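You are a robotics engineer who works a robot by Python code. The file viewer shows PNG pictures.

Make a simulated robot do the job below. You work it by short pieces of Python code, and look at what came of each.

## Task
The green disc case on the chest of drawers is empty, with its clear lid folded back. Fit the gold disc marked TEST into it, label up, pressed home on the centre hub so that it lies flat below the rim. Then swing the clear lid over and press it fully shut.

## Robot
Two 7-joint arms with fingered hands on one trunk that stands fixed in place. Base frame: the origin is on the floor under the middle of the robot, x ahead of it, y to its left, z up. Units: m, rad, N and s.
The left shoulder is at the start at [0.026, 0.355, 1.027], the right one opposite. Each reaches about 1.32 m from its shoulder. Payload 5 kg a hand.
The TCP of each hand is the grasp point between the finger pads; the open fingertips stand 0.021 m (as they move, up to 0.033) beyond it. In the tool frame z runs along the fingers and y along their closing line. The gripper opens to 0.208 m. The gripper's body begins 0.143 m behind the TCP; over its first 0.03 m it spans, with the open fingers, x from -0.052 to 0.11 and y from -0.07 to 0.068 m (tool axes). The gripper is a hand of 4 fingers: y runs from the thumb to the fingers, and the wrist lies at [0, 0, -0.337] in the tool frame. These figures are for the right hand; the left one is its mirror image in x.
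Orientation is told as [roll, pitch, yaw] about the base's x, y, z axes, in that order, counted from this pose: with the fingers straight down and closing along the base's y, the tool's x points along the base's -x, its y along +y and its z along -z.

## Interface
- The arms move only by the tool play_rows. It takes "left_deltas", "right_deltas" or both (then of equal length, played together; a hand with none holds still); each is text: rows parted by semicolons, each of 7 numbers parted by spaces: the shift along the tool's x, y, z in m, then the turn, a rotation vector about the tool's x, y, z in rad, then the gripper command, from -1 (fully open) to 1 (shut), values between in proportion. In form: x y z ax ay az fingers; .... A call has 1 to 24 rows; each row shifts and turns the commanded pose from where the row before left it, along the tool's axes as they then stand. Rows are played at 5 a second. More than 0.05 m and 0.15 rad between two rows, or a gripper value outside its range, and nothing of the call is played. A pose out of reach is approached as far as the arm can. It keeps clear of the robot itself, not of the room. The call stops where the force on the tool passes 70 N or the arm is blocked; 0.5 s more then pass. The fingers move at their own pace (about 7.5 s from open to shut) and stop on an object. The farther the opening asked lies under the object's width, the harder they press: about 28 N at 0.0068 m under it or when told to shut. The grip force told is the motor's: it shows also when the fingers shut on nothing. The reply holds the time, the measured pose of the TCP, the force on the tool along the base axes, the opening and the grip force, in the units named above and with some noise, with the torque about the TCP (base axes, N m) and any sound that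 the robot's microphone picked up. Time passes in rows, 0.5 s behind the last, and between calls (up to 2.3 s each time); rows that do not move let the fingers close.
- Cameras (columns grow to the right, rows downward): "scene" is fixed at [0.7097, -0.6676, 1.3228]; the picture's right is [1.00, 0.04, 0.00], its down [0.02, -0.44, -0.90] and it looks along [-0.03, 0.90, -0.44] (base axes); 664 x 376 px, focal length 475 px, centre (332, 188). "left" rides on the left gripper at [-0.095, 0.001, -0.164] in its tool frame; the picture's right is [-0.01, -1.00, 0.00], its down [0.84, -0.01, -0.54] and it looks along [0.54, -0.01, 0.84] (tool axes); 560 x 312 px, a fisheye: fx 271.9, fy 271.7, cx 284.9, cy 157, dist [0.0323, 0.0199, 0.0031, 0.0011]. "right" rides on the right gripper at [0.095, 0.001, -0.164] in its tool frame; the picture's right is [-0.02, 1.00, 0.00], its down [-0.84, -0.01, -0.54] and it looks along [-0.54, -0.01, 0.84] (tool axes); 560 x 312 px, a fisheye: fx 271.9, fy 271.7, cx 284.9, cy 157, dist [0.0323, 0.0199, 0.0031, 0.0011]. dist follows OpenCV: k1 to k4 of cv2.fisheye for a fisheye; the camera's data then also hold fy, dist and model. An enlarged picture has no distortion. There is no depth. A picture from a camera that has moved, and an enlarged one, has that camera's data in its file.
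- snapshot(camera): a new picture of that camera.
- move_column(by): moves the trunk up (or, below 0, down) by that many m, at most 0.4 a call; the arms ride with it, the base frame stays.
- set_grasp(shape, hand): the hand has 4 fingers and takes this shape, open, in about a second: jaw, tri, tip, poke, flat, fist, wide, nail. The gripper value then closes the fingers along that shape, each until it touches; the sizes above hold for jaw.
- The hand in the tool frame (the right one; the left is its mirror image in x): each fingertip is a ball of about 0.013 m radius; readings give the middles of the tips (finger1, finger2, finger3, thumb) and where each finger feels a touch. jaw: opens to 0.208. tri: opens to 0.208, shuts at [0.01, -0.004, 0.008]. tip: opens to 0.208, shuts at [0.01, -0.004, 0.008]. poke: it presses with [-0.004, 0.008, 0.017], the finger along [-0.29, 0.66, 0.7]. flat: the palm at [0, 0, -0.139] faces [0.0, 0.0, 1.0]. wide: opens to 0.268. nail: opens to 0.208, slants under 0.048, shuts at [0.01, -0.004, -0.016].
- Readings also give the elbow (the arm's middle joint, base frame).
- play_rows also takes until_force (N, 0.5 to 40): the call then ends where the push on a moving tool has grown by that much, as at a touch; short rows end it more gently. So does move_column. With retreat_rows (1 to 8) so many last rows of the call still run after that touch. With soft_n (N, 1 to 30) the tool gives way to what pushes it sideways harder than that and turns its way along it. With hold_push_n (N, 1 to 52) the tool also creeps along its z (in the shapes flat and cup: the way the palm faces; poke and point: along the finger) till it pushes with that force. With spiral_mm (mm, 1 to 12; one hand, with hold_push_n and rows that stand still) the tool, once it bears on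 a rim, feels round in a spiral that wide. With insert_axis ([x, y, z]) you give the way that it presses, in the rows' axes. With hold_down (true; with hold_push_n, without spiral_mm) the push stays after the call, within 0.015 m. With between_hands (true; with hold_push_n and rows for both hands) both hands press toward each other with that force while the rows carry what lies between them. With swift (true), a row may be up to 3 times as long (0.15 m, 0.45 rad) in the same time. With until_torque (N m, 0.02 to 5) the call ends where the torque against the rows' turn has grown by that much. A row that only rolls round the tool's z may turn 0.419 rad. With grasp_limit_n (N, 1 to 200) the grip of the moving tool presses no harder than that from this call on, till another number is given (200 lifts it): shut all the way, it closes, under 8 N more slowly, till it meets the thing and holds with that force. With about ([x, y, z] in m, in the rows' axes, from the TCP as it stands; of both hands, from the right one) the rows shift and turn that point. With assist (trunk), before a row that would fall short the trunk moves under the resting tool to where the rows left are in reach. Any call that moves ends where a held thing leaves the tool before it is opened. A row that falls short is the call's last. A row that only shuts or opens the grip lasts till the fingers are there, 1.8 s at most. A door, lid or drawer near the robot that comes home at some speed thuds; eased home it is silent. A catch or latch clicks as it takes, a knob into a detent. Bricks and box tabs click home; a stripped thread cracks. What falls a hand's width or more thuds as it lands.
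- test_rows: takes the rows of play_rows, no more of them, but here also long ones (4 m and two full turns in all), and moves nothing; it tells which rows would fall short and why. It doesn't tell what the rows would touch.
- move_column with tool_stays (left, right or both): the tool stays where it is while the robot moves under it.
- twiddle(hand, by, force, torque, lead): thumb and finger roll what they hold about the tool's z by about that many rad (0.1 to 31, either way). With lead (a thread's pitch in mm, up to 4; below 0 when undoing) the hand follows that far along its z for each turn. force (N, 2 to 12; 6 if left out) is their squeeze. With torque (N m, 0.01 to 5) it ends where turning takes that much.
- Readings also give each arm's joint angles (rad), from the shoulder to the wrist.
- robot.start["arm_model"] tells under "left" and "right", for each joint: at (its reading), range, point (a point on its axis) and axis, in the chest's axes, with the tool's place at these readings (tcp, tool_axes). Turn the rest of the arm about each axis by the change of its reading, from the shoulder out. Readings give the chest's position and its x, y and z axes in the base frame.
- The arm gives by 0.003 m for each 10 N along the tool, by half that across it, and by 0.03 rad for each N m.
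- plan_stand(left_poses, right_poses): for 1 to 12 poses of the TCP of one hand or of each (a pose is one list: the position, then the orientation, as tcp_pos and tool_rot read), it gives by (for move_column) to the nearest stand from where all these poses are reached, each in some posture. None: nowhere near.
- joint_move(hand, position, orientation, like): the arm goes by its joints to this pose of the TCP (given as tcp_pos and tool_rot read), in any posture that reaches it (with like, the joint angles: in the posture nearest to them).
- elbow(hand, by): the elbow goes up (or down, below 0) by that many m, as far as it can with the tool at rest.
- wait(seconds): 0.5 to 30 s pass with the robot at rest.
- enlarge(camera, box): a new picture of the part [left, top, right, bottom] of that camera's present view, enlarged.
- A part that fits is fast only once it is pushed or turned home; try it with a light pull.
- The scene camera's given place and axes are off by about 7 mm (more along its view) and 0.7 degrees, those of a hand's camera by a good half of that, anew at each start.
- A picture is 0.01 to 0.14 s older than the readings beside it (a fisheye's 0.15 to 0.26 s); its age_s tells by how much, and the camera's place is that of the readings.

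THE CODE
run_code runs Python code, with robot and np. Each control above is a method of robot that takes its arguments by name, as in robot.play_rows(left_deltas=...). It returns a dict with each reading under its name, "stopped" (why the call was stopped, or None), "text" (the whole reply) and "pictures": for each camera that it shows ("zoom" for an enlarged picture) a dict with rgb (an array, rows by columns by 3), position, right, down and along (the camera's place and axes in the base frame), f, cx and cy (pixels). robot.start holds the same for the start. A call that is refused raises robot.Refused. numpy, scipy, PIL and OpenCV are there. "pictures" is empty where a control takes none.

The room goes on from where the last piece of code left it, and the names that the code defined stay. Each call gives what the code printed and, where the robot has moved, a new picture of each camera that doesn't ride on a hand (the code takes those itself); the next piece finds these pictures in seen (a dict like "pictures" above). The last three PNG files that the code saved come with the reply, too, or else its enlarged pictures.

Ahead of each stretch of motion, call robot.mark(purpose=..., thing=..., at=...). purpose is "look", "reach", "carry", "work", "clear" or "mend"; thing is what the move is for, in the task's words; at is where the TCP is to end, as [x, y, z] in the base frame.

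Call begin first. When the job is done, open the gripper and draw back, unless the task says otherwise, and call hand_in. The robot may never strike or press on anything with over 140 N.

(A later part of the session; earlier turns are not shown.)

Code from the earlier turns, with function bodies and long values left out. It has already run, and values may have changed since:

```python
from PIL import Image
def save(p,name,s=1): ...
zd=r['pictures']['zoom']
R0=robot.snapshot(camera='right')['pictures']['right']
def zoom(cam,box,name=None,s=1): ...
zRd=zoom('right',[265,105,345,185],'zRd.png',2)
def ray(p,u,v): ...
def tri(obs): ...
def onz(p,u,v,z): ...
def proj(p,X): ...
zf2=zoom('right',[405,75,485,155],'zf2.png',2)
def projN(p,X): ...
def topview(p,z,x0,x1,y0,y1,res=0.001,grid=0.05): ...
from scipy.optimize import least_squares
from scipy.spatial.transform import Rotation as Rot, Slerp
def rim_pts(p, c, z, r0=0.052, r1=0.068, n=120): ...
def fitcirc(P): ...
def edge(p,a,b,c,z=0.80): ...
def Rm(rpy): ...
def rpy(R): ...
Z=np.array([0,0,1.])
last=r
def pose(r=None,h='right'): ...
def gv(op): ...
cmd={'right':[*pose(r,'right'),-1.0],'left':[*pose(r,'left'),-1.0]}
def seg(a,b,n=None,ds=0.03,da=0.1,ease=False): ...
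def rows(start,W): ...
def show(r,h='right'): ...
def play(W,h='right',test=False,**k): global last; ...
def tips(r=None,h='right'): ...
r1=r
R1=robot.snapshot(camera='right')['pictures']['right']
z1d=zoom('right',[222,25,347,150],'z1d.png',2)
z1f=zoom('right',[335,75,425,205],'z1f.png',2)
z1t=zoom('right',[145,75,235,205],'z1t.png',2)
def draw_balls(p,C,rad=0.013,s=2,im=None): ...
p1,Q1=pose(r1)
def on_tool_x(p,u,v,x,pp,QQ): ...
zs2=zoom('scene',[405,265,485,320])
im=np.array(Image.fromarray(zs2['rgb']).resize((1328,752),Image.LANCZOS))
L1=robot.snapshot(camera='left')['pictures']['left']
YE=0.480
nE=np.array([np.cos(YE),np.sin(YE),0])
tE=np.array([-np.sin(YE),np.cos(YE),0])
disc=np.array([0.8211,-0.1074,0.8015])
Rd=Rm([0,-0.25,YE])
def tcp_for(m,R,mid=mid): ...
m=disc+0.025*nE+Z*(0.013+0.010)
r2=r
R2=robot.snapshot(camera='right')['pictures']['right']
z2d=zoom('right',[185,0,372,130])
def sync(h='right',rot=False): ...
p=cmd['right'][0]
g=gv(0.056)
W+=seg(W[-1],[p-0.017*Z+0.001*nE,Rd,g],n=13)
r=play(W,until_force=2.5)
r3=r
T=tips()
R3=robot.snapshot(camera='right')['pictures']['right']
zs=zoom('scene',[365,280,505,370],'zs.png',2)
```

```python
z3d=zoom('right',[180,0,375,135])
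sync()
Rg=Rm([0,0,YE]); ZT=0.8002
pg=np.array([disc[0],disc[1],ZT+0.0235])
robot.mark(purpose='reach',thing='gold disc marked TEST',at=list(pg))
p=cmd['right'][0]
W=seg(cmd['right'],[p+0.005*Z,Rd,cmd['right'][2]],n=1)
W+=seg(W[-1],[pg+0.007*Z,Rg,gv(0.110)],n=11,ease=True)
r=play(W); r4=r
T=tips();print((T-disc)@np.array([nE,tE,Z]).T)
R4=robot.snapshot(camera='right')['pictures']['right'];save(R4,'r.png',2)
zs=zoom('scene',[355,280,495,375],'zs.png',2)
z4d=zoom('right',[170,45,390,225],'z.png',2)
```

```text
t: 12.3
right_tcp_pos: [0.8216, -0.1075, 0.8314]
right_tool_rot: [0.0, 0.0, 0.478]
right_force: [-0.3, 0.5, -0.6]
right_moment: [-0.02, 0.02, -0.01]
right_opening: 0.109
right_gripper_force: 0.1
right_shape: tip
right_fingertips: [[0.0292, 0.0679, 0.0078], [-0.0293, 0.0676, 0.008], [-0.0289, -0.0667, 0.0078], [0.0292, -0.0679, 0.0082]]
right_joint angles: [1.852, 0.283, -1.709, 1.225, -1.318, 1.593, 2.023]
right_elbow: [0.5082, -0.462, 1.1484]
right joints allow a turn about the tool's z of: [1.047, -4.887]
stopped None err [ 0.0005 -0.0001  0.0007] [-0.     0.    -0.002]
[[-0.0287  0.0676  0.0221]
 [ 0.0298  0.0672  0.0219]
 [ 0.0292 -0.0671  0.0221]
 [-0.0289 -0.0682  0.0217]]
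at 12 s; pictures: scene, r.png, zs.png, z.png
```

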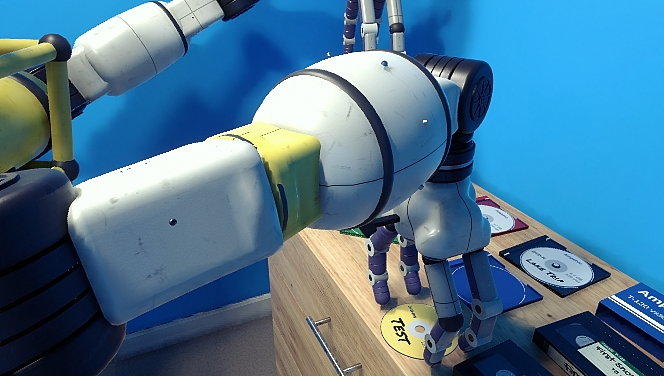

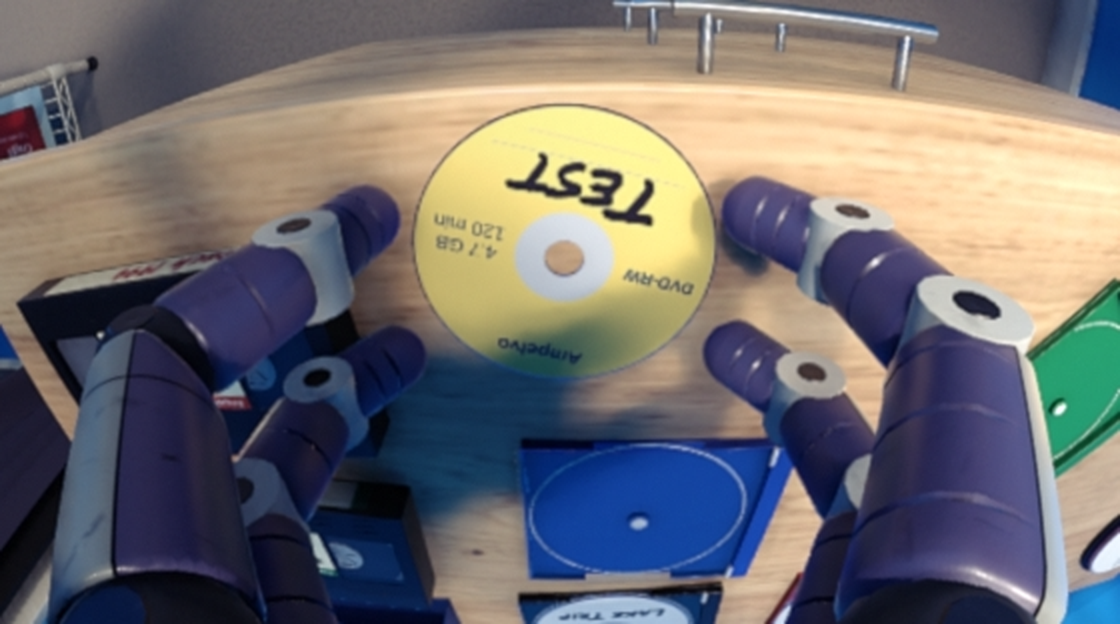

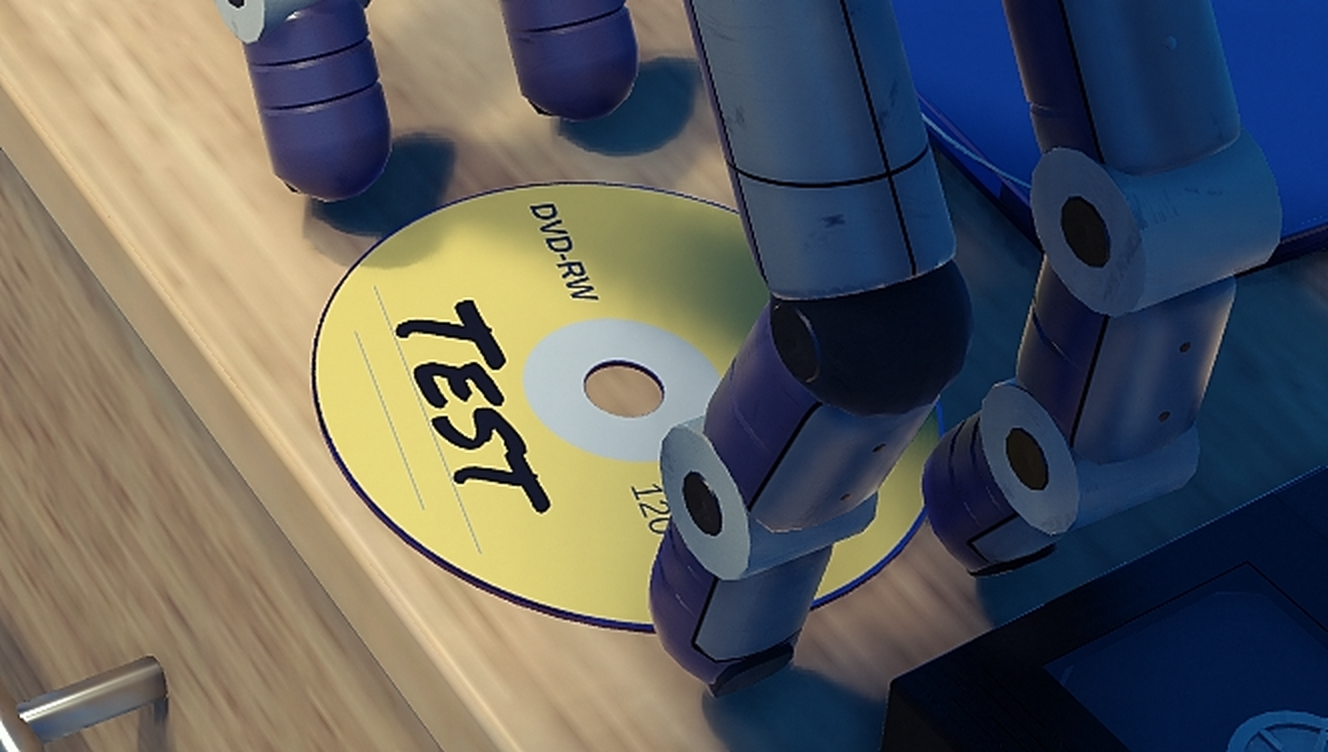

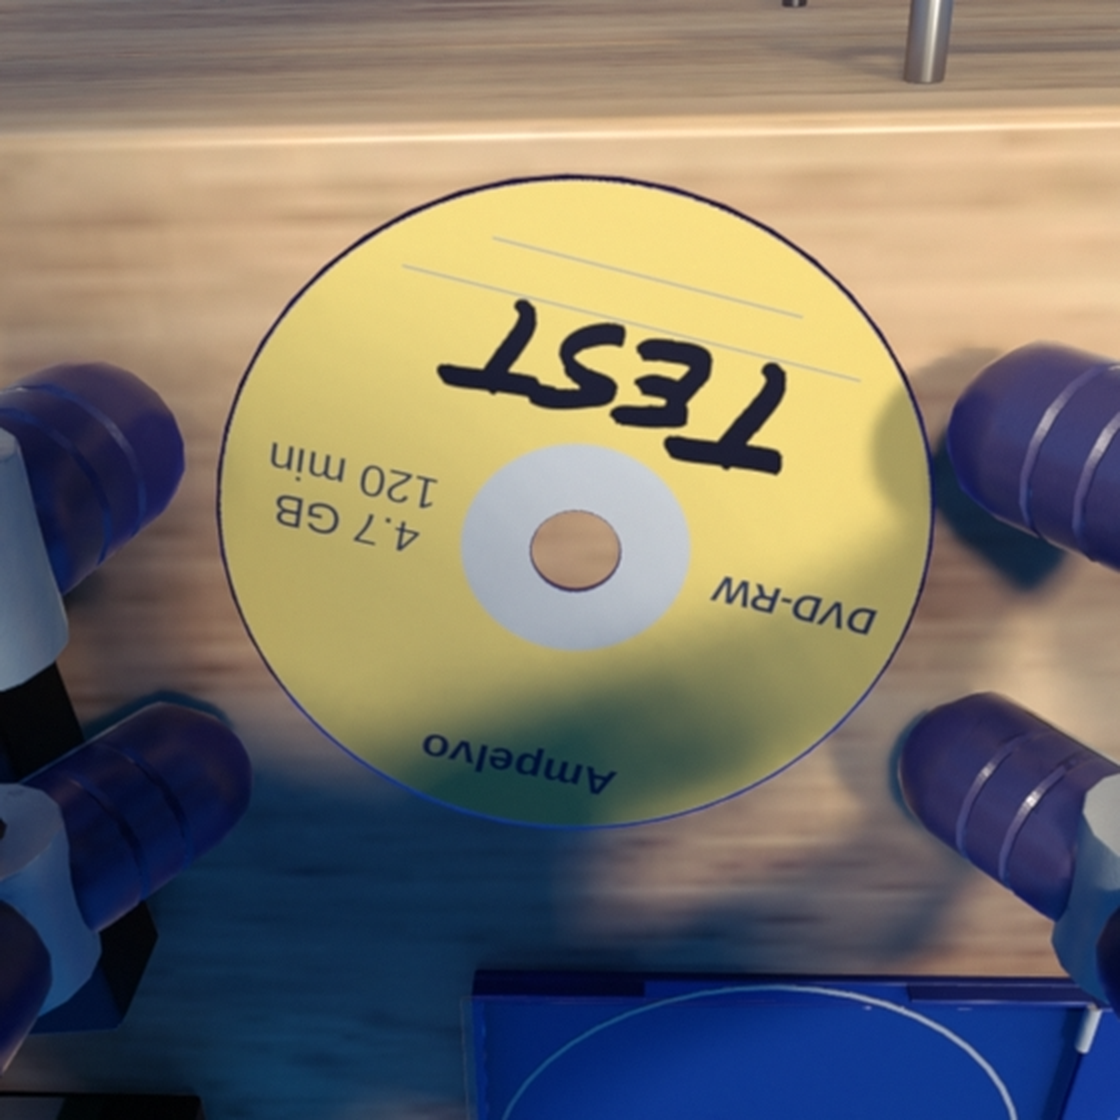

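```python
def corr(p,q):
    # q: translation (cam axes) + rotvec (cam axes)
    A=np.array([p['right'],p['down'],p['along']]).T
    U,_,Vt=np.linalg.svd(A);A=U@Vt
    B=A@Rot.from_rotvec(q[3:6]).as_matrix();o=dict(p);o['position']=np.array(p['position'])+A@q[:3];o['right'],o['down'],o['along']=B.T;return o
def onzN(p,uv,z):
    uv=np.atleast_2d(uv);d=p['along']+np.outer((uv[:,0]-p['cx'])/p['f'],p['right'])+np.outer((uv[:,1]-p['cy'])/p['f'],p['down'])
    return p['position']+d*((z-p['position'][2])/d[:,2])[:,None]
views=[]
for p in (zRd,z1d,z2d,z3d,z4d):
    pts=rim_pts(p,[0.8244,-0.1087],0.804);views.append((p,pts));print(fitcirc(onzN(p,pts,0.804)),len(pts))
T1=tips(r1)
sil=[(z1f,T1[0],[(289,305),(300,245),(325,205),(375,165),(440,141),(297,350),(318,398)]),
(z1f,T1[1],[(222,865),(228,830),(245,795),(290,757),(350,737),(230,905),(262,950)]),
(z1t,T1[2],[(857,885),(845,830),(820,795),(785,772),(730,753),(848,925)]),
(z1t,T1[3],[(708,340),(693,270),(655,215),(590,178),(530,165),(695,398)])]
def res(x):
    q=x[:6];o=[q[:3]/0.0025,q[3:]/0.005,[(x[8]-0.8014)/0.0005]]
    for i,(p,pts) in enumerate(views):
        dq=x[10+3*i:13+3*i];pp=corr(p,q+np.r_[dq,0,0,0]);P=onzN(pp,pts,x[8]);e=np.hypot(P[:,0]-x[6],P[:,1]-x[7])-x[9]
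        o+= [np.clip(e,-1,1)/0.0006,dq/0.0004]
    for p,c,uvs in sil:
        pp=corr(p,q)
        o.append([(np.linalg.norm(np.cross(c-pp['position'],ray(pp,u/2-.25,v/2-.25)[1]))-x[25])/0.001 for u,v in uvs])
    o.append([(x[25]-0.013)/0.0005])
    return np.concatenate(o)
s=least_squares(res,np.r_[np.zeros(6),disc,0.0597,np.zeros(15),0.013],loss='soft_l1',x_scale=0.001);print(s.x)
qR=s.x[:6];disc=s.x[6:9].copy();RLAB=s.x[9]
print((tips(r4)-disc)@np.array([nE,tE,Z]).T)
```

```text
(array([ 0.8257, -0.1104,  0.0597]), np.float64(9.748929381019414e-05)) 120
(array([ 0.8244, -0.1087,  0.0599]), np.float64(7.443016747523193e-05)) 120
(array([ 0.8237, -0.1104,  0.06  ]), np.float64(0.0002054756400916291)) 92
(array([ 0.8218, -0.1126,  0.0594]), np.float64(0.0001356303432329571)) 94
(array([ 0.8225, -0.1094,  0.0591]), np.float64(8.026612075337156e-05)) 120
[ 0.0036 -0.0026  0.0015  0.0089 -0.0021 -0.0021  0.8181 -0.1094  0.8016  0.0592  0.0003  0.0002  0.0001 -0.0006 -0.0014  0.0001  0.0002 -0.0016
 -0.      0.0012  0.0007  0.0003 -0.0011  0.0001 -0.0017  0.0143]
[[-0.0251  0.0681  0.022 ]
 [ 0.0334  0.0677  0.0218]
 [ 0.0327 -0.0666  0.022 ]
 [-0.0254 -0.0677  0.0216]]
at 12 s; pictures: none, as the robot has not moved
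```

```python
for i in range(3):
    zz=zoom('right',[170,45,390,225]);pts=rim_pts(zz,[0.8244,-0.1087],0.804);print(zz['position'],zz['along'],zz['age_s'],fitcirc(onzN(zz,pts,0.804)))
print(z4d['position'],z4d['along'])
z4e=zz
print(np.abs(z4e['rgb'].astype(float)-z4d['rgb']).mean())
Image.fromarray(draw_balls(corr(z4e,qR),tips(r4))).save('b.png')
s=robot.snapshot(camera='right');print(s.keys())
```

```text
[ 0.7365 -0.1501  0.992 ] [ 0.4823  0.2412 -0.8421] 0.188 (array([ 0.8225, -0.1094,  0.0591]), np.float64(8.17349746895478e-05))
[ 0.7365 -0.1501  0.992 ] [ 0.4823  0.2412 -0.8421] 0.188 (array([ 0.8225, -0.1094,  0.0591]), np.float64(8.027540403946279e-05))
[ 0.7365 -0.1501  0.992 ] [ 0.4823  0.2412 -0.8421] 0.188 (array([ 0.8225, -0.1094,  0.0591]), np.float64(8.02117024340139e-05))
[ 0.7365 -0.1501  0.992 ] [ 0.4823  0.2412 -0.8421]
2.609482355442177
dict_keys(['stopped', 'text', 'taken', 'pictures'])
at 12 s; pictures: b.png
```

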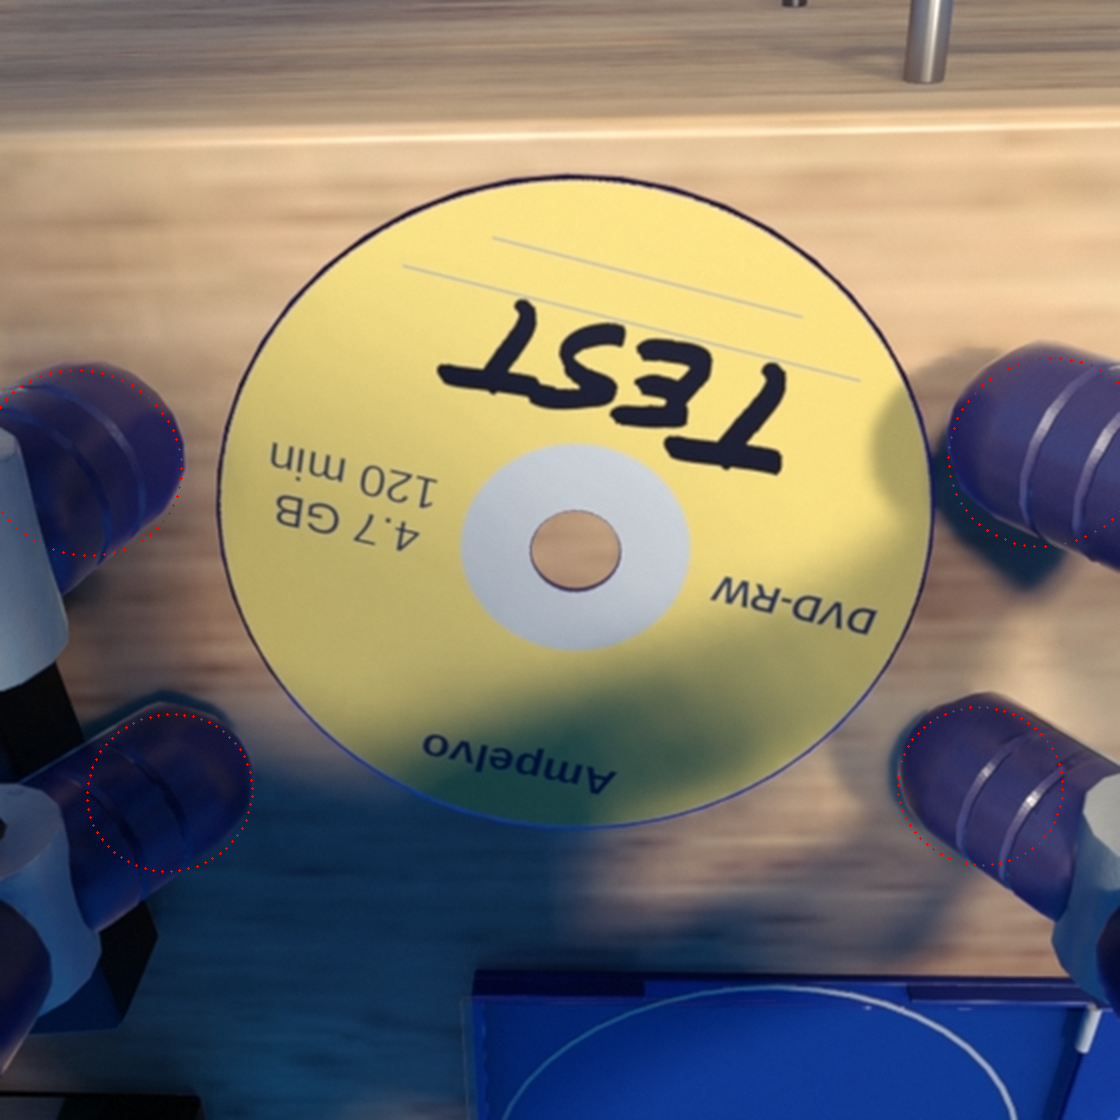

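```python
p0,Q0=pose(robot.start)
A0=np.array([R0['right'],R0['down'],R0['along']]).T; camA=Q0.T@A0; camP=Q0.T@(R0['position']-p0);print(camP)
def tcp_from_cam(p):
    Q=np.array([p['right'],p['down'],p['along']]).T@camA.T;return p['position']-Q@camP,Q
for nm,p,r_ in (('R1',R1,r1),('z1d',z1d,r1),('R2',R2,r2),('z2d',z2d,r2),('R3',R3,r3),('z3d',z3d,r3),('R4',R4,r4),('z4d',z4d,r4)):
    a,Q=tcp_from_cam(p);print(nm,a-r_['right_tcp_pos'],rpy(Q)-r_['right_tool_rot'],r_['chest position'],r_['chest axes'][0],r_['left_tcp_pos'])
```

```text
[ 0.0963  0.0009 -0.1643]
R1 [ 0.      0.0021 -0.    ] [ 0.0031 -0.0037  0.0045] [0.0061, 0.0002, 1.0274] [0.9997, -0.0001, -0.0248] [0.7501, 0.4447, 1.0926]
z1d [ 0.      0.0021 -0.    ] [ 0.0031 -0.0037  0.0045] [0.0061, 0.0002, 1.0274] [0.9997, -0.0001, -0.0248] [0.7501, 0.4447, 1.0926]
R2 [ 0.0004  0.0022 -0.0006] [ 0.004  -0.0021  0.0035] [0.0059, 0.0003, 1.0278] [0.9997, 0.0, -0.0244] [0.7499, 0.4449, 1.0927]
z2d [ 0.0004  0.0022 -0.0006] [ 0.004  -0.0021  0.0035] [0.0059, 0.0003, 1.0278] [0.9997, 0.0, -0.0244] [0.7499, 0.4449, 1.0927]
R3 [ 0.0002  0.001  -0.0015] [ 0.0055 -0.0008  0.0035] [0.006, 0.0003, 1.0277] [0.9997, 0.0, -0.0246] [0.75, 0.4449, 1.0925]
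z3d [ 0.0002  0.001  -0.0015] [ 0.0055 -0.0008  0.0035] [0.006, 0.0003, 1.0277] [0.9997, 0.0, -0.0246] [0.75, 0.4449, 1.0925]
R4 [ 0.0005  0.002  -0.0035] [ 0.0049 -0.0019  0.003 ] [0.0061, 0.0003, 1.0277] [0.9997, 0.0001, -0.0247] [0.7501, 0.445, 1.0924]
z4d [ 0.0005  0.002  -0.0035] [ 0.0049 -0.0019  0.003 ] [0.0061, 0.0003, 1.0277] [0.9997, 0.0001, -0.0247] [0.7501, 0.445, 1.0924]
at 12 s; pictures: none, as the robot has not moved
```

```python
def att(p,r_):
    a,Q=pose(r_);o=dict(p);o['position']=a+Q@camP;o['right'],o['down'],o['along']=(Q@camA).T;return o
views0=views
views=[(att(p,r_),pts) for (p,pts),r_ in zip(views0,(robot.start,r1,r2,r3,r4))]
for p,pts in views: print(fitcirc(onzN(p,pts,0.804)))
sil0=sil; sil=[(att(p,r1),c,u) for p,c,u in sil0]
s=least_squares(res,np.r_[np.zeros(6),disc,0.0597,np.zeros(15),0.013],loss='soft_l1',x_scale=0.001);print(s.x,s.cost)
qA=s.x[:6];discA=s.x[6:9].copy()
print((tips(r4)-discA)@np.array([nE,tE,Z]).T)
zsn=zoom('scene',[360,285,480,375]);
for p in (zd,zsn):
    pts=rim_pts(p,[0.8246,-0.1023],0.801);print(fitcirc(onzN(p,pts,0.801)))
```

```text
(array([ 0.8257, -0.1104,  0.0597]), np.float64(9.748929381083252e-05))
(array([ 0.8241, -0.1115,  0.0598]), np.float64(4.1976116019203785e-05))
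(array([ 0.8235, -0.1125,  0.0602]), np.float64(0.00017283415748777647))
(array([ 0.8223, -0.1132,  0.06  ]), np.float64(0.0001389097329572951))
(array([ 0.8235, -0.1109,  0.0602]), np.float64(4.8036105278058405e-05))
[ 0.0058 -0.0025  0.0048  0.0077 -0.0038  0.0013  0.8191 -0.1085  0.8017  0.0588 -0.0001  0.0001  0.0001  0.0002 -0.0001 -0.0002  0.0001 -0.0008
 -0.0001  0.0002  0.0003  0.0001 -0.0009  0.      0.0002  0.0148] 362.85074736053303
[[-0.0263  0.0677  0.0219]
 [ 0.0322  0.0673  0.0217]
 [ 0.0315 -0.067   0.0219]
 [-0.0266 -0.0681  0.0215]]
(array([ 0.8246, -0.1023,  0.0602]), np.float64(0.00011534193615275745))
(array([ 0.824 , -0.1011,  0.0603]), np.float64(0.00017427156756370799))
at 12 s; pictures: 046_zoom.png
```

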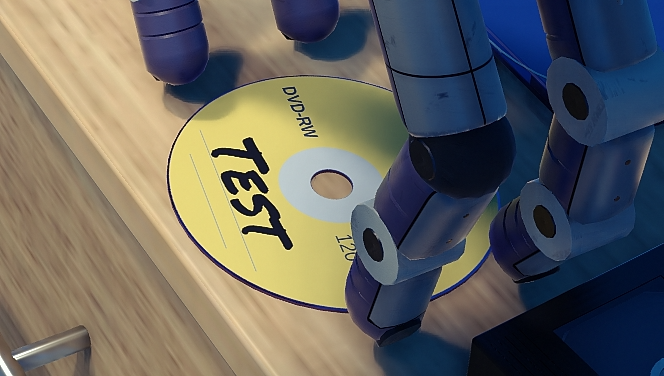

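```python
sync();p=cmd['right'][0];g=cmd['right'][2]
W=seg(cmd['right'],[p-0.005*Z-0.002*nE,Rg,g],n=2); W+=seg(W[-1],[p-0.014*Z-0.002*nE,Rg,g],n=12)
r=play(W,until_force=5); r5=r
T=tips();print(T[:,2])
print(r.get('right_touch'))
zs=zoom('scene',[355,280,495,375]); 
def bright(p,name,s=2,gam=0.6):
    im=np.array(Image.fromarray(p['rgb']).resize((p['rgb'].shape[1]*s,p['rgb'].shape[0]*s),Image.LANCZOS)); Image.fromarray((255*(im/255.)**gam).astype(np.uint8)).save(name)
bright(zs,'zs.png')
```

```text
t: 14.6
right_tcp_pos: [0.8197, -0.1087, 0.8242]
right_tool_rot: [0.0, 0.0, 0.48]
right_force: [0.8, -0.5, 1.5]
right_moment: [0.01, 0.02, 0.03]
right_opening: 0.1092
right_gripper_force: 0.0
right_shape: tip
right_fingertips: [[0.0292, 0.0679, 0.0078], [-0.0293, 0.0687, 0.0082], [-0.0295, -0.0683, 0.008], [0.0292, -0.0679, 0.0082]]
right_touch: [[0.029, 0.0681, 0.0232], -, -, -]
right_joint angles: [1.845, 0.288, -1.71, 1.237, -1.323, 1.587, 2.028]
right_elbow: [0.5088, -0.4635, 1.1433]
right joints allow a turn about the tool's z of: [1.047, -5.061]
stopped in row 9 (right hand): the force on the tool changed by as much as was asked; the commanded pose now lies on the row's line, as far along as the tool got
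stopped stopped in row 9 (right hand): the force on the tool changed by as much as was asked; the commanded pose now lies on the row's line, as far along as the tool got err [-0.0001 -0.0003  0.0068] [ 0.  0. -0.]
[0.8164 0.816  0.8162 0.816 ]
[[0.029, 0.0681, 0.0232], None, None, None]
at 15 s; pictures: scene, zs.png
```

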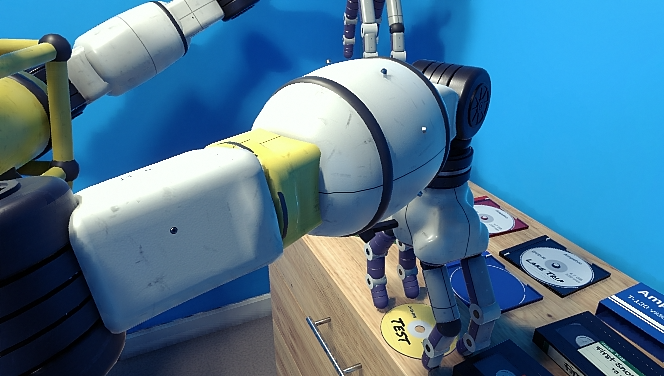

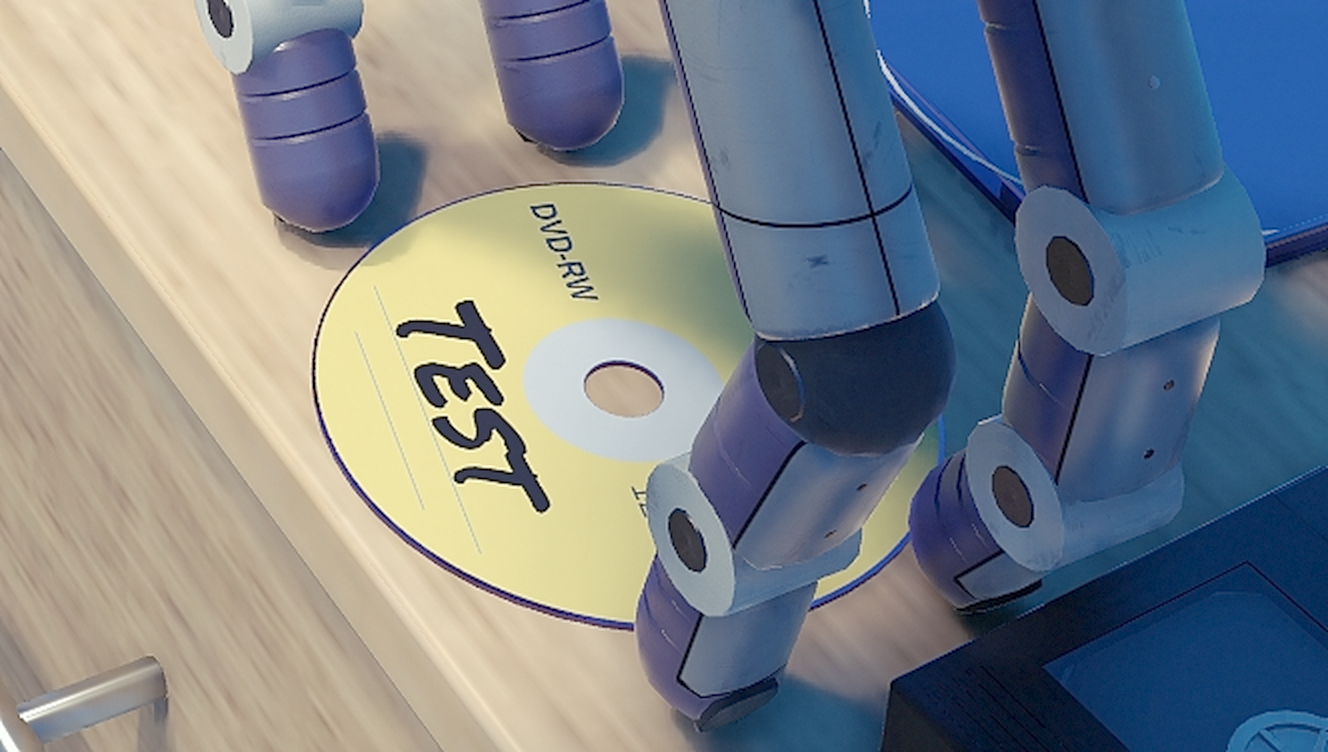

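```python
sync();c=cmd['right']
r=play([c]*5,hold_push_n=7); r6=r
T=tips();print(T[:,2])
zs=zoom('scene',[405,325,485,375]); bright(zs,'zs.png',gam=0.5)
zs=zoom('scene',[365,280,435,325]); bright(zs,'zs2.png',gam=0.7)
```

```text
t: 15.9
right_tcp_pos: [0.8195, -0.1084, 0.8242]
right_tool_rot: [-0.002, -0.002, 0.48]
right_force: [0.3, -0.6, 8.4]
right_mean force: [-0.3, -0.35, 6.25]
right_moment: [0.08, 0.11, 0.05]
right_opening: 0.1093
right_gripper_force: 0.0
right_shape: tip
right_fingertips: [[0.0292, 0.0679, 0.0078], [-0.0293, 0.0687, 0.0082], [-0.0284, -0.0682, 0.0097], [0.0292, -0.0679, 0.0082]]
right_touch: [[0.0305, 0.0689, 0.0233], -, [-0.0279, -0.0698, 0.0238], -]
right_joint angles: [1.845, 0.29, -1.712, 1.241, -1.325, 1.585, 2.03]
right_elbow: [0.5088, -0.4635, 1.1433]
right joints allow a turn about the tool's z of: [1.047, -5.061]
stopped None err [-0.0002  0.0003  0.    ] [-0.0009 -0.0027 -0.    ]
[0.8162 0.8159 0.8147 0.8161]
at 16 s; pictures: scene, zs.png, zs2.png
```

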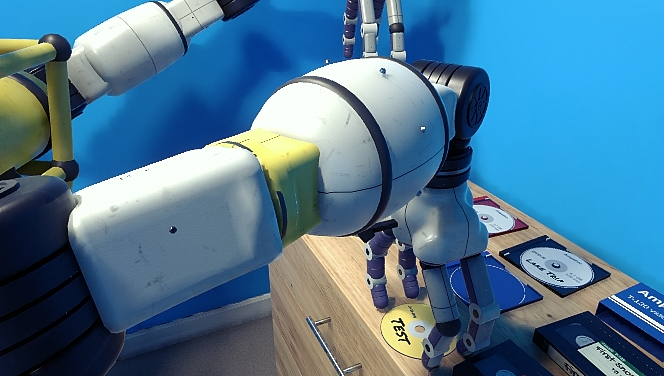

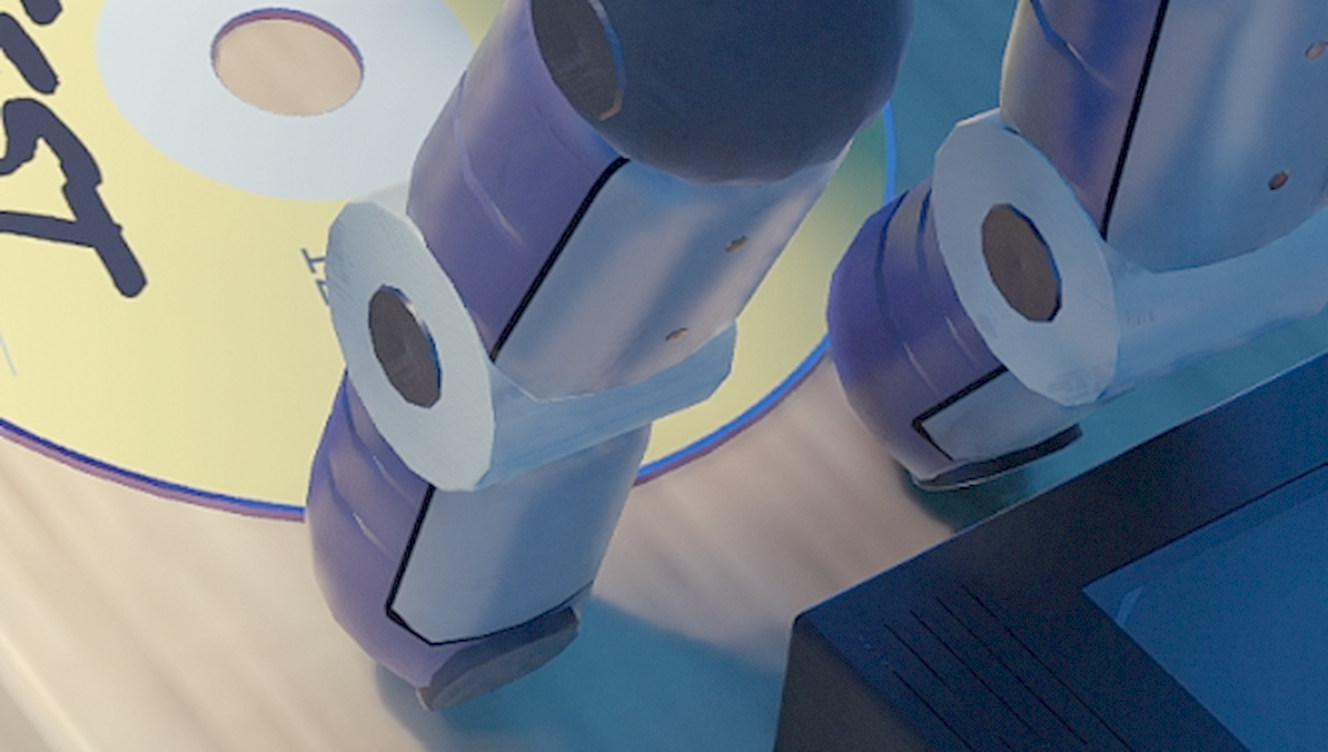

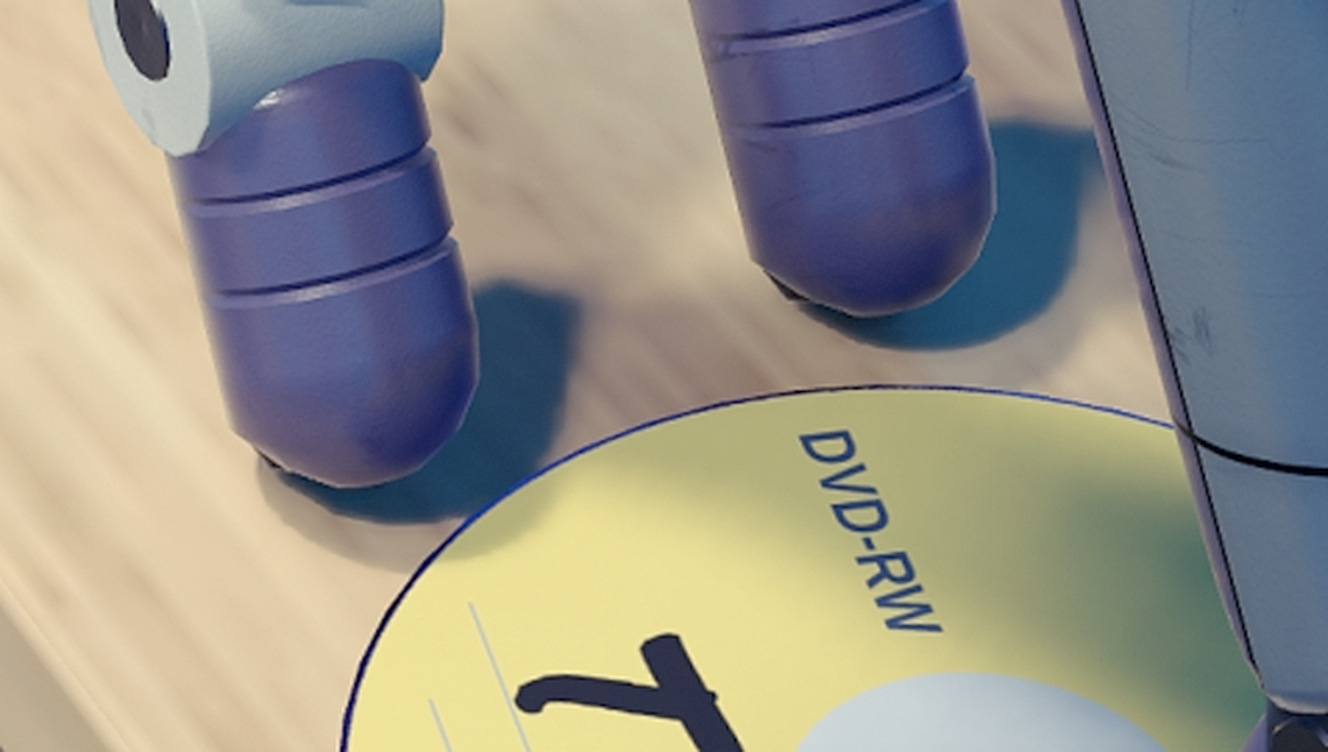

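```python
sync();c=cmd['right']
W=[[c[0],c[1],gv(0.068)]]*10
r=play(W,hold_push_n=5,grasp_limit_n=6); r7=r
T=tips();print(T[:,2])
zs=zoom('scene',[355,280,495,375]); bright(zs,'zs.png')
z7d=zoom('right',[170,45,390,225],'z.png',2)
```

```text
t: 22.9
right_tcp_pos: [0.8194, -0.1077, 0.8228]
right_tool_rot: [-0.004, -0.001, 0.478]
right_force: [0.0, -0.1, 5.0]
right_mean force: [-1.14, 0.81, 4.19]
right_moment: [-0.01, -0.12, -0.01]
right_opening: 0.0766
right_gripper_force: 5.9
right_shape: tip
right_fingertips: [[0.0287, 0.0531, 0.0085], [-0.0296, 0.0531, 0.0084], [-0.0298, -0.0573, 0.0092], [0.0297, -0.0462, 0.0085]]
right_touch: [[0.0223, 0.0524, 0.0224], [-0.0217, 0.0525, 0.0226], [-0.0234, -0.0578, 0.0232], -]
right_joint angles: [1.845, 0.288, -1.712, 1.241, -1.326, 1.583, 2.03]
right_elbow: [0.5089, -0.4611, 1.1451]
right joints allow a turn about the tool's z of: [1.047, -5.061]
stopped None err [-0.0001  0.0007 -0.0014] [-0.0031 -0.0027 -0.002 ]
[0.8141 0.8142 0.8139 0.8145]
at 25 s; pictures: scene, zs.png, z.png
```

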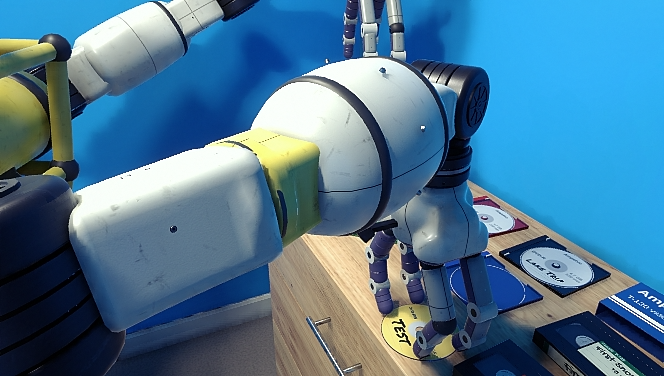

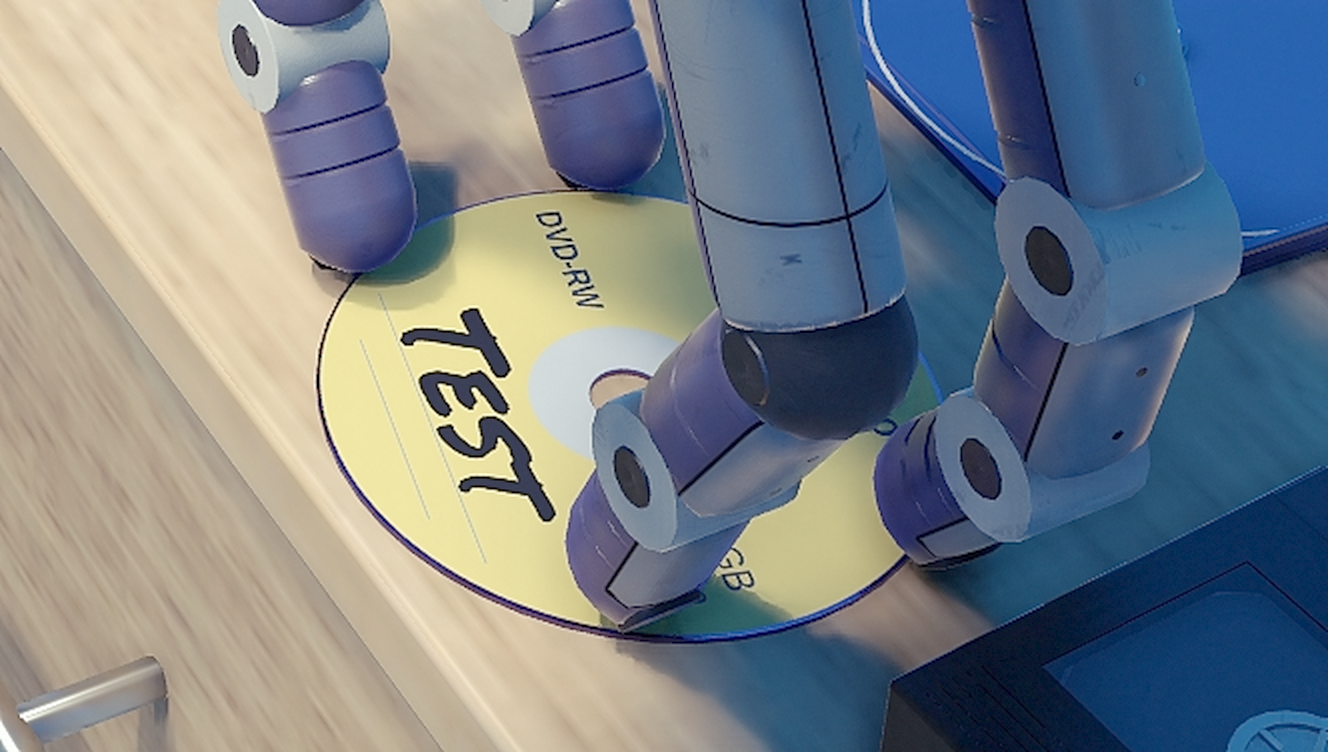

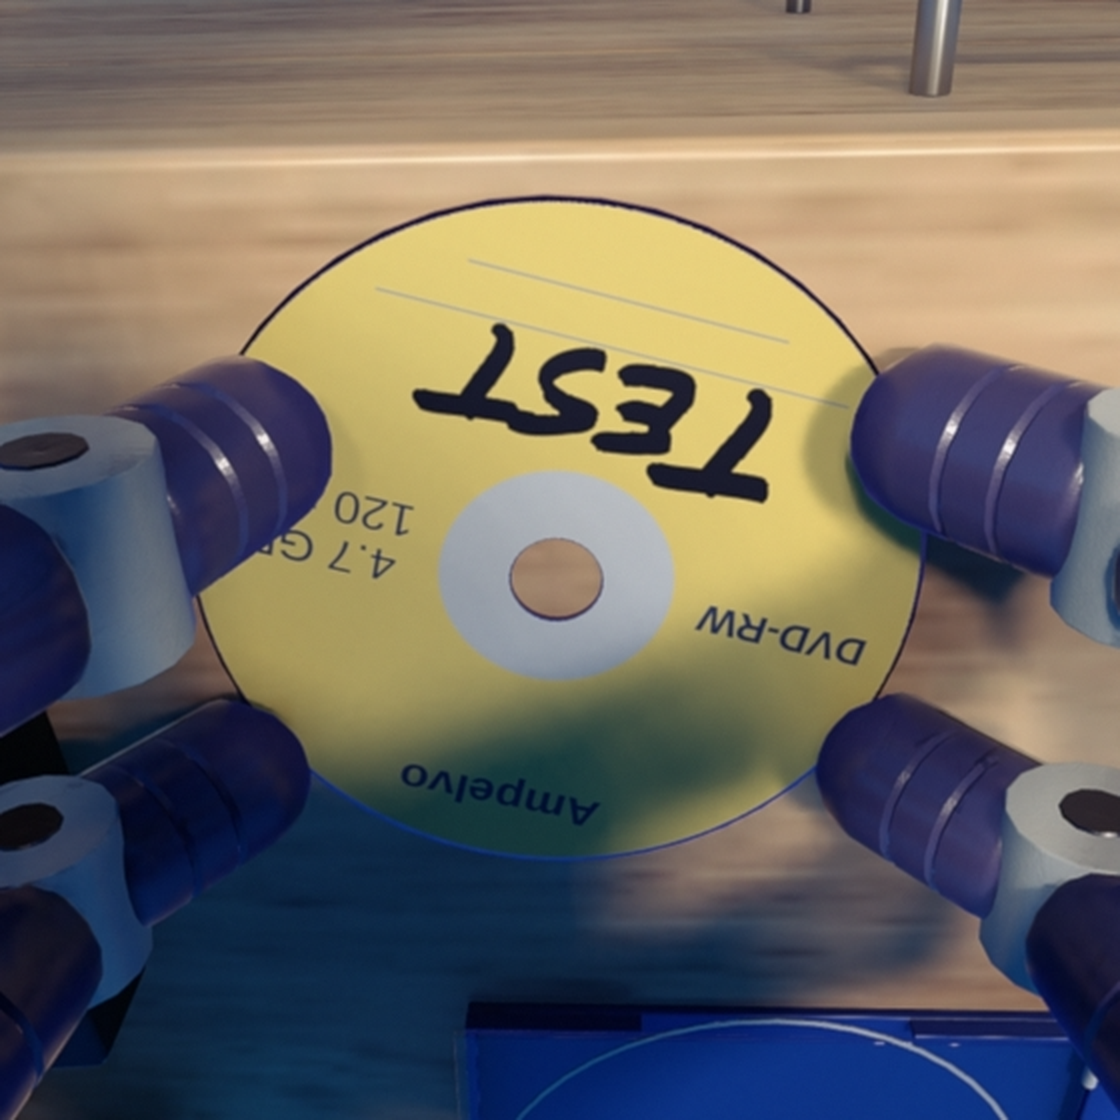

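```python
robot.mark(purpose='carry',thing='gold disc marked TEST',at=[0.769,0.213,0.832])
sync();c=cmd['right'];p=c[0]
W=[[p+d*Z,Rg,c[2]] for d in (0.001,0.003,0.006,0.010,0.015)]
r=play(W); r8=r
zs=zoom('scene',[355,270,495,375]); bright(zs,'zs.png')
z8d=zoom('right',[170,45,390,225],'z.png',2)
```

```text
t: 26.7
right_tcp_pos: [0.8207, -0.1096, 0.8368]
right_tool_rot: [0.0, 0.002, 0.475]
right_force: [0.5, 0.0, -1.0]
right_moment: [-0.05, 0.03, -0.01]
right_opening: 0.0766
right_gripper_force: 6.5
right_shape: tip
right_fingertips: [[0.0287, 0.0531, 0.0085], [-0.0286, 0.0521, 0.0079], [-0.0288, -0.058, 0.0088], [0.0297, -0.0462, 0.0085]]
right_touch: [[0.0229, 0.0519, 0.024], [-0.0222, 0.052, 0.0228], [-0.0218, -0.0578, 0.0241], -]
right_joint angles: [1.857, 0.286, -1.705, 1.229, -1.316, 1.6, 2.025]
right_elbow: [0.5117, -0.4628, 1.1499]
right joints allow a turn about the tool's z of: [1.047, -4.887]
stopped None err [ 0.0013 -0.0019 -0.001 ] [-0.0009  0.0018 -0.005 ]
at 28 s; pictures: scene, zs.png, z.png
```

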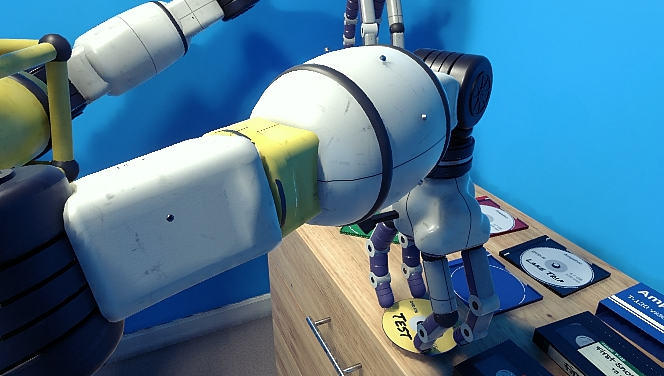

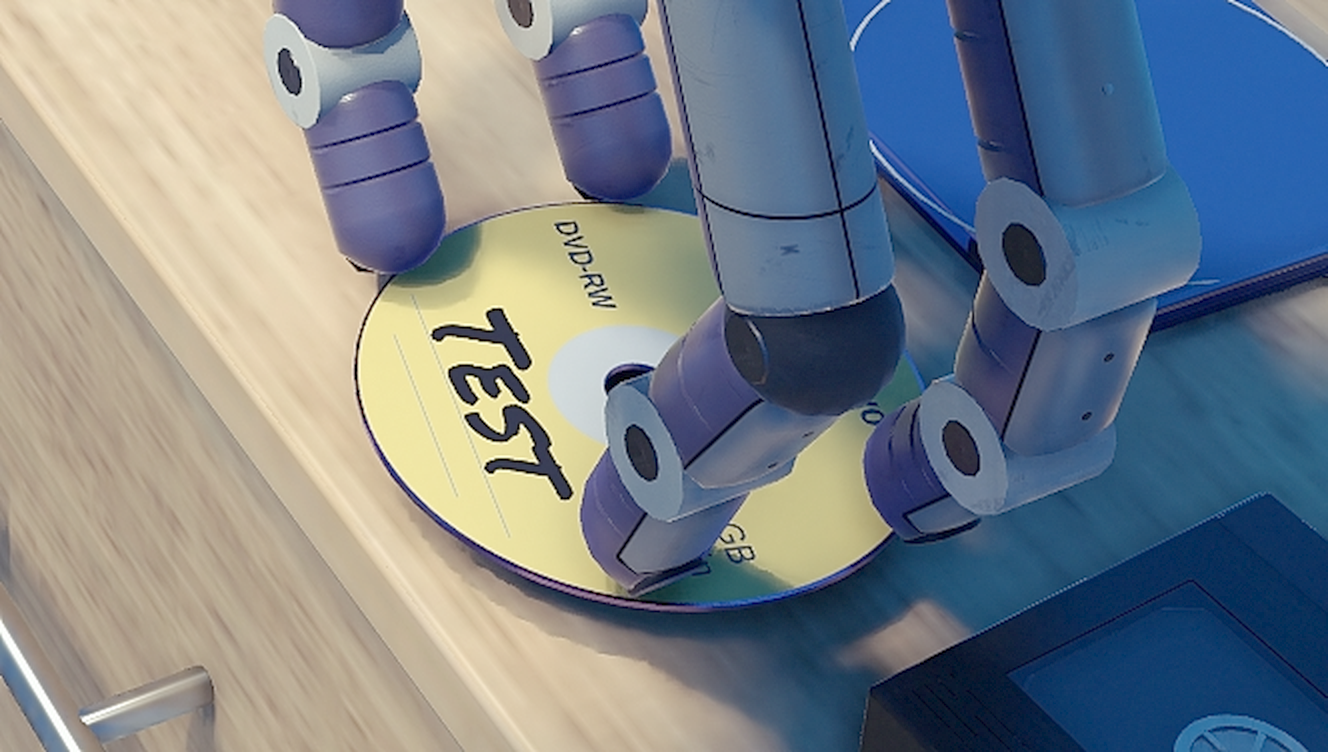

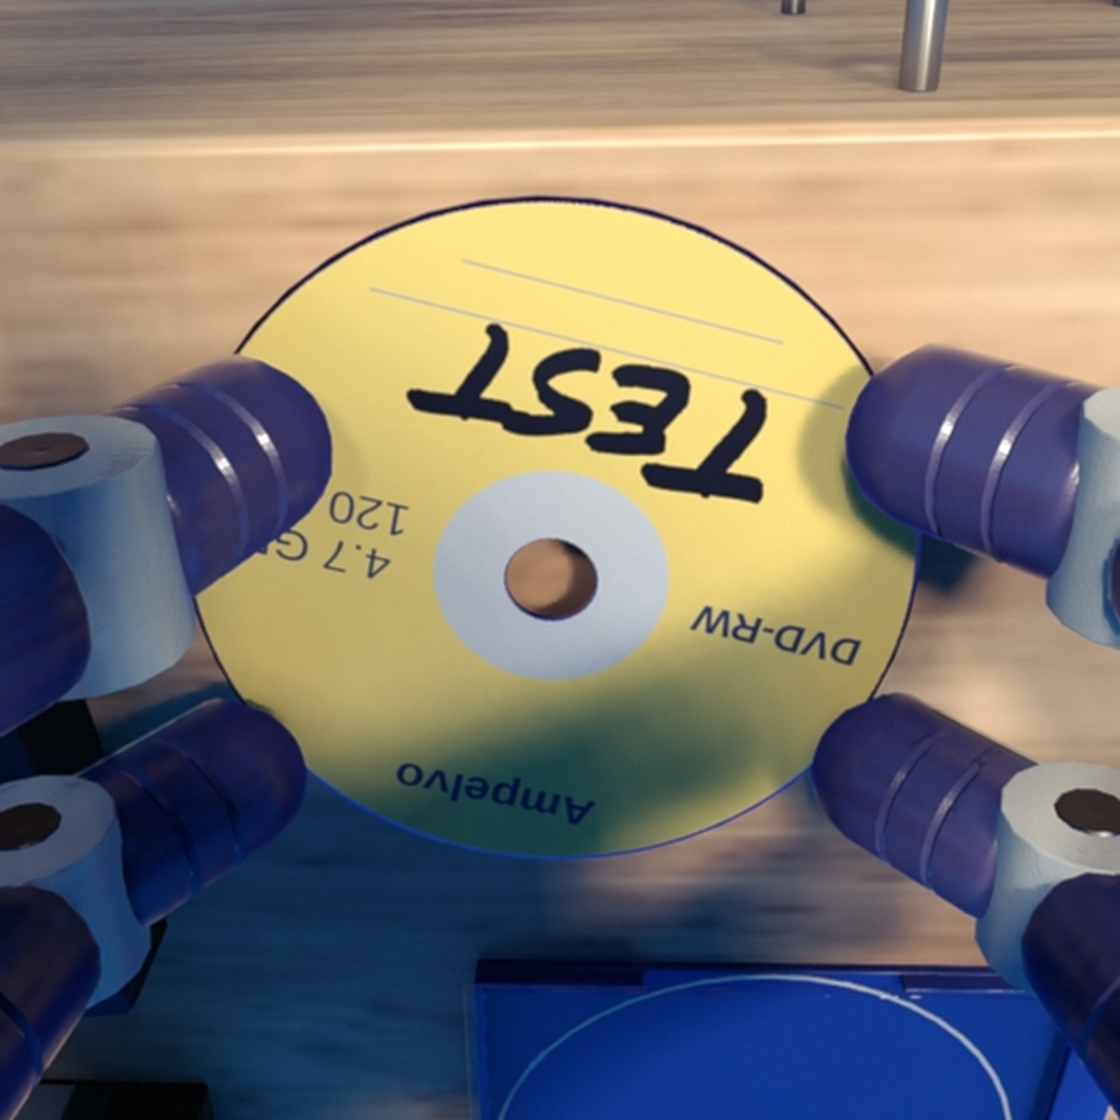

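```python
def cam(p,r_): return corr(att(p,r_),qA)
H=[onz(cam(R2,r2),539.3,156.8,0.809),onz(cam(R3,r3),542.3,159.8,0.809),onz(cam(zf2,robot.start),233,504,0.809)]
print(H)
def disc_in_tool(p,r_,zt=0.0222,c0=(0,-0.002)):
    a,Q=pose(r_);pc=cam(p,r_);pt=dict(pc);pt['position']=Q.T@(pc['position']-a)
    for k in ('right','down','along'): pt[k]=Q.T@pc[k]
    pts=rim_pts(pt,c0,zt,0.054,0.064);return fitcirc(onzN(pt,pts,zt))
print(disc_in_tool(z7d,r7),disc_in_tool(z8d,r8))
dt=np.r_[disc_in_tool(z8d,r8)[0][:2],0.0222]
YC=1.27; uC=np.array([np.cos(YC),np.sin(YC),0]); vC=np.array([-np.sin(YC),np.cos(YC),0])
Rc=Rm([0,0,YC]); hub=np.array([0.769,0.213,0.809])
tgt=np.r_[hub[:2],0.822]-Rc@dt
sync();c=cmd['right'];W=seg(c,[tgt,Rc,c[2]],n=22)
for i,w in enumerate(W):
    s_=(i+1)/22;e=3*s_*s_-2*s_**3
    w[0]=c[0]+(tgt-c[0])*e+Z*0.014*np.sin(np.pi*s_); w[1]=Rm([0,0,YE+(YC-YE)*e])
print(tgt);print(play(W,test=True))
```

```text
[array([0.7667, 0.1978, 0.809 ]), array([0.7658, 0.1926, 0.809 ]), array([0.7654, 0.2024, 0.809 ])]
(array([ 0.0014, -0.0019,  0.0589]), np.float64(9.145432000611659e-05)) (array([ 0.0015, -0.0027,  0.0588]), np.float64(0.00013727969024898354))
[0.7669 0.2152 0.8442]
right hand would fall short: row 19, 20, 21 (row 19: the arm would meet the robot's body; short by 0.008 m and 0.017 rad; no clear posture reaches the last pose from here; it does with the tool turned by [-0.07, -0.244, 0.0] rad about the base axes; with assist the robot looks for a place from which the rows are in reach)
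right fingertips at the last pose, as now bent (base frame): [[0.707, 0.205, 0.836], [0.726, 0.26, 0.835], [0.831, 0.227, 0.834], [0.802, 0.174, 0.835]]
at 31 s; pictures: scene
```

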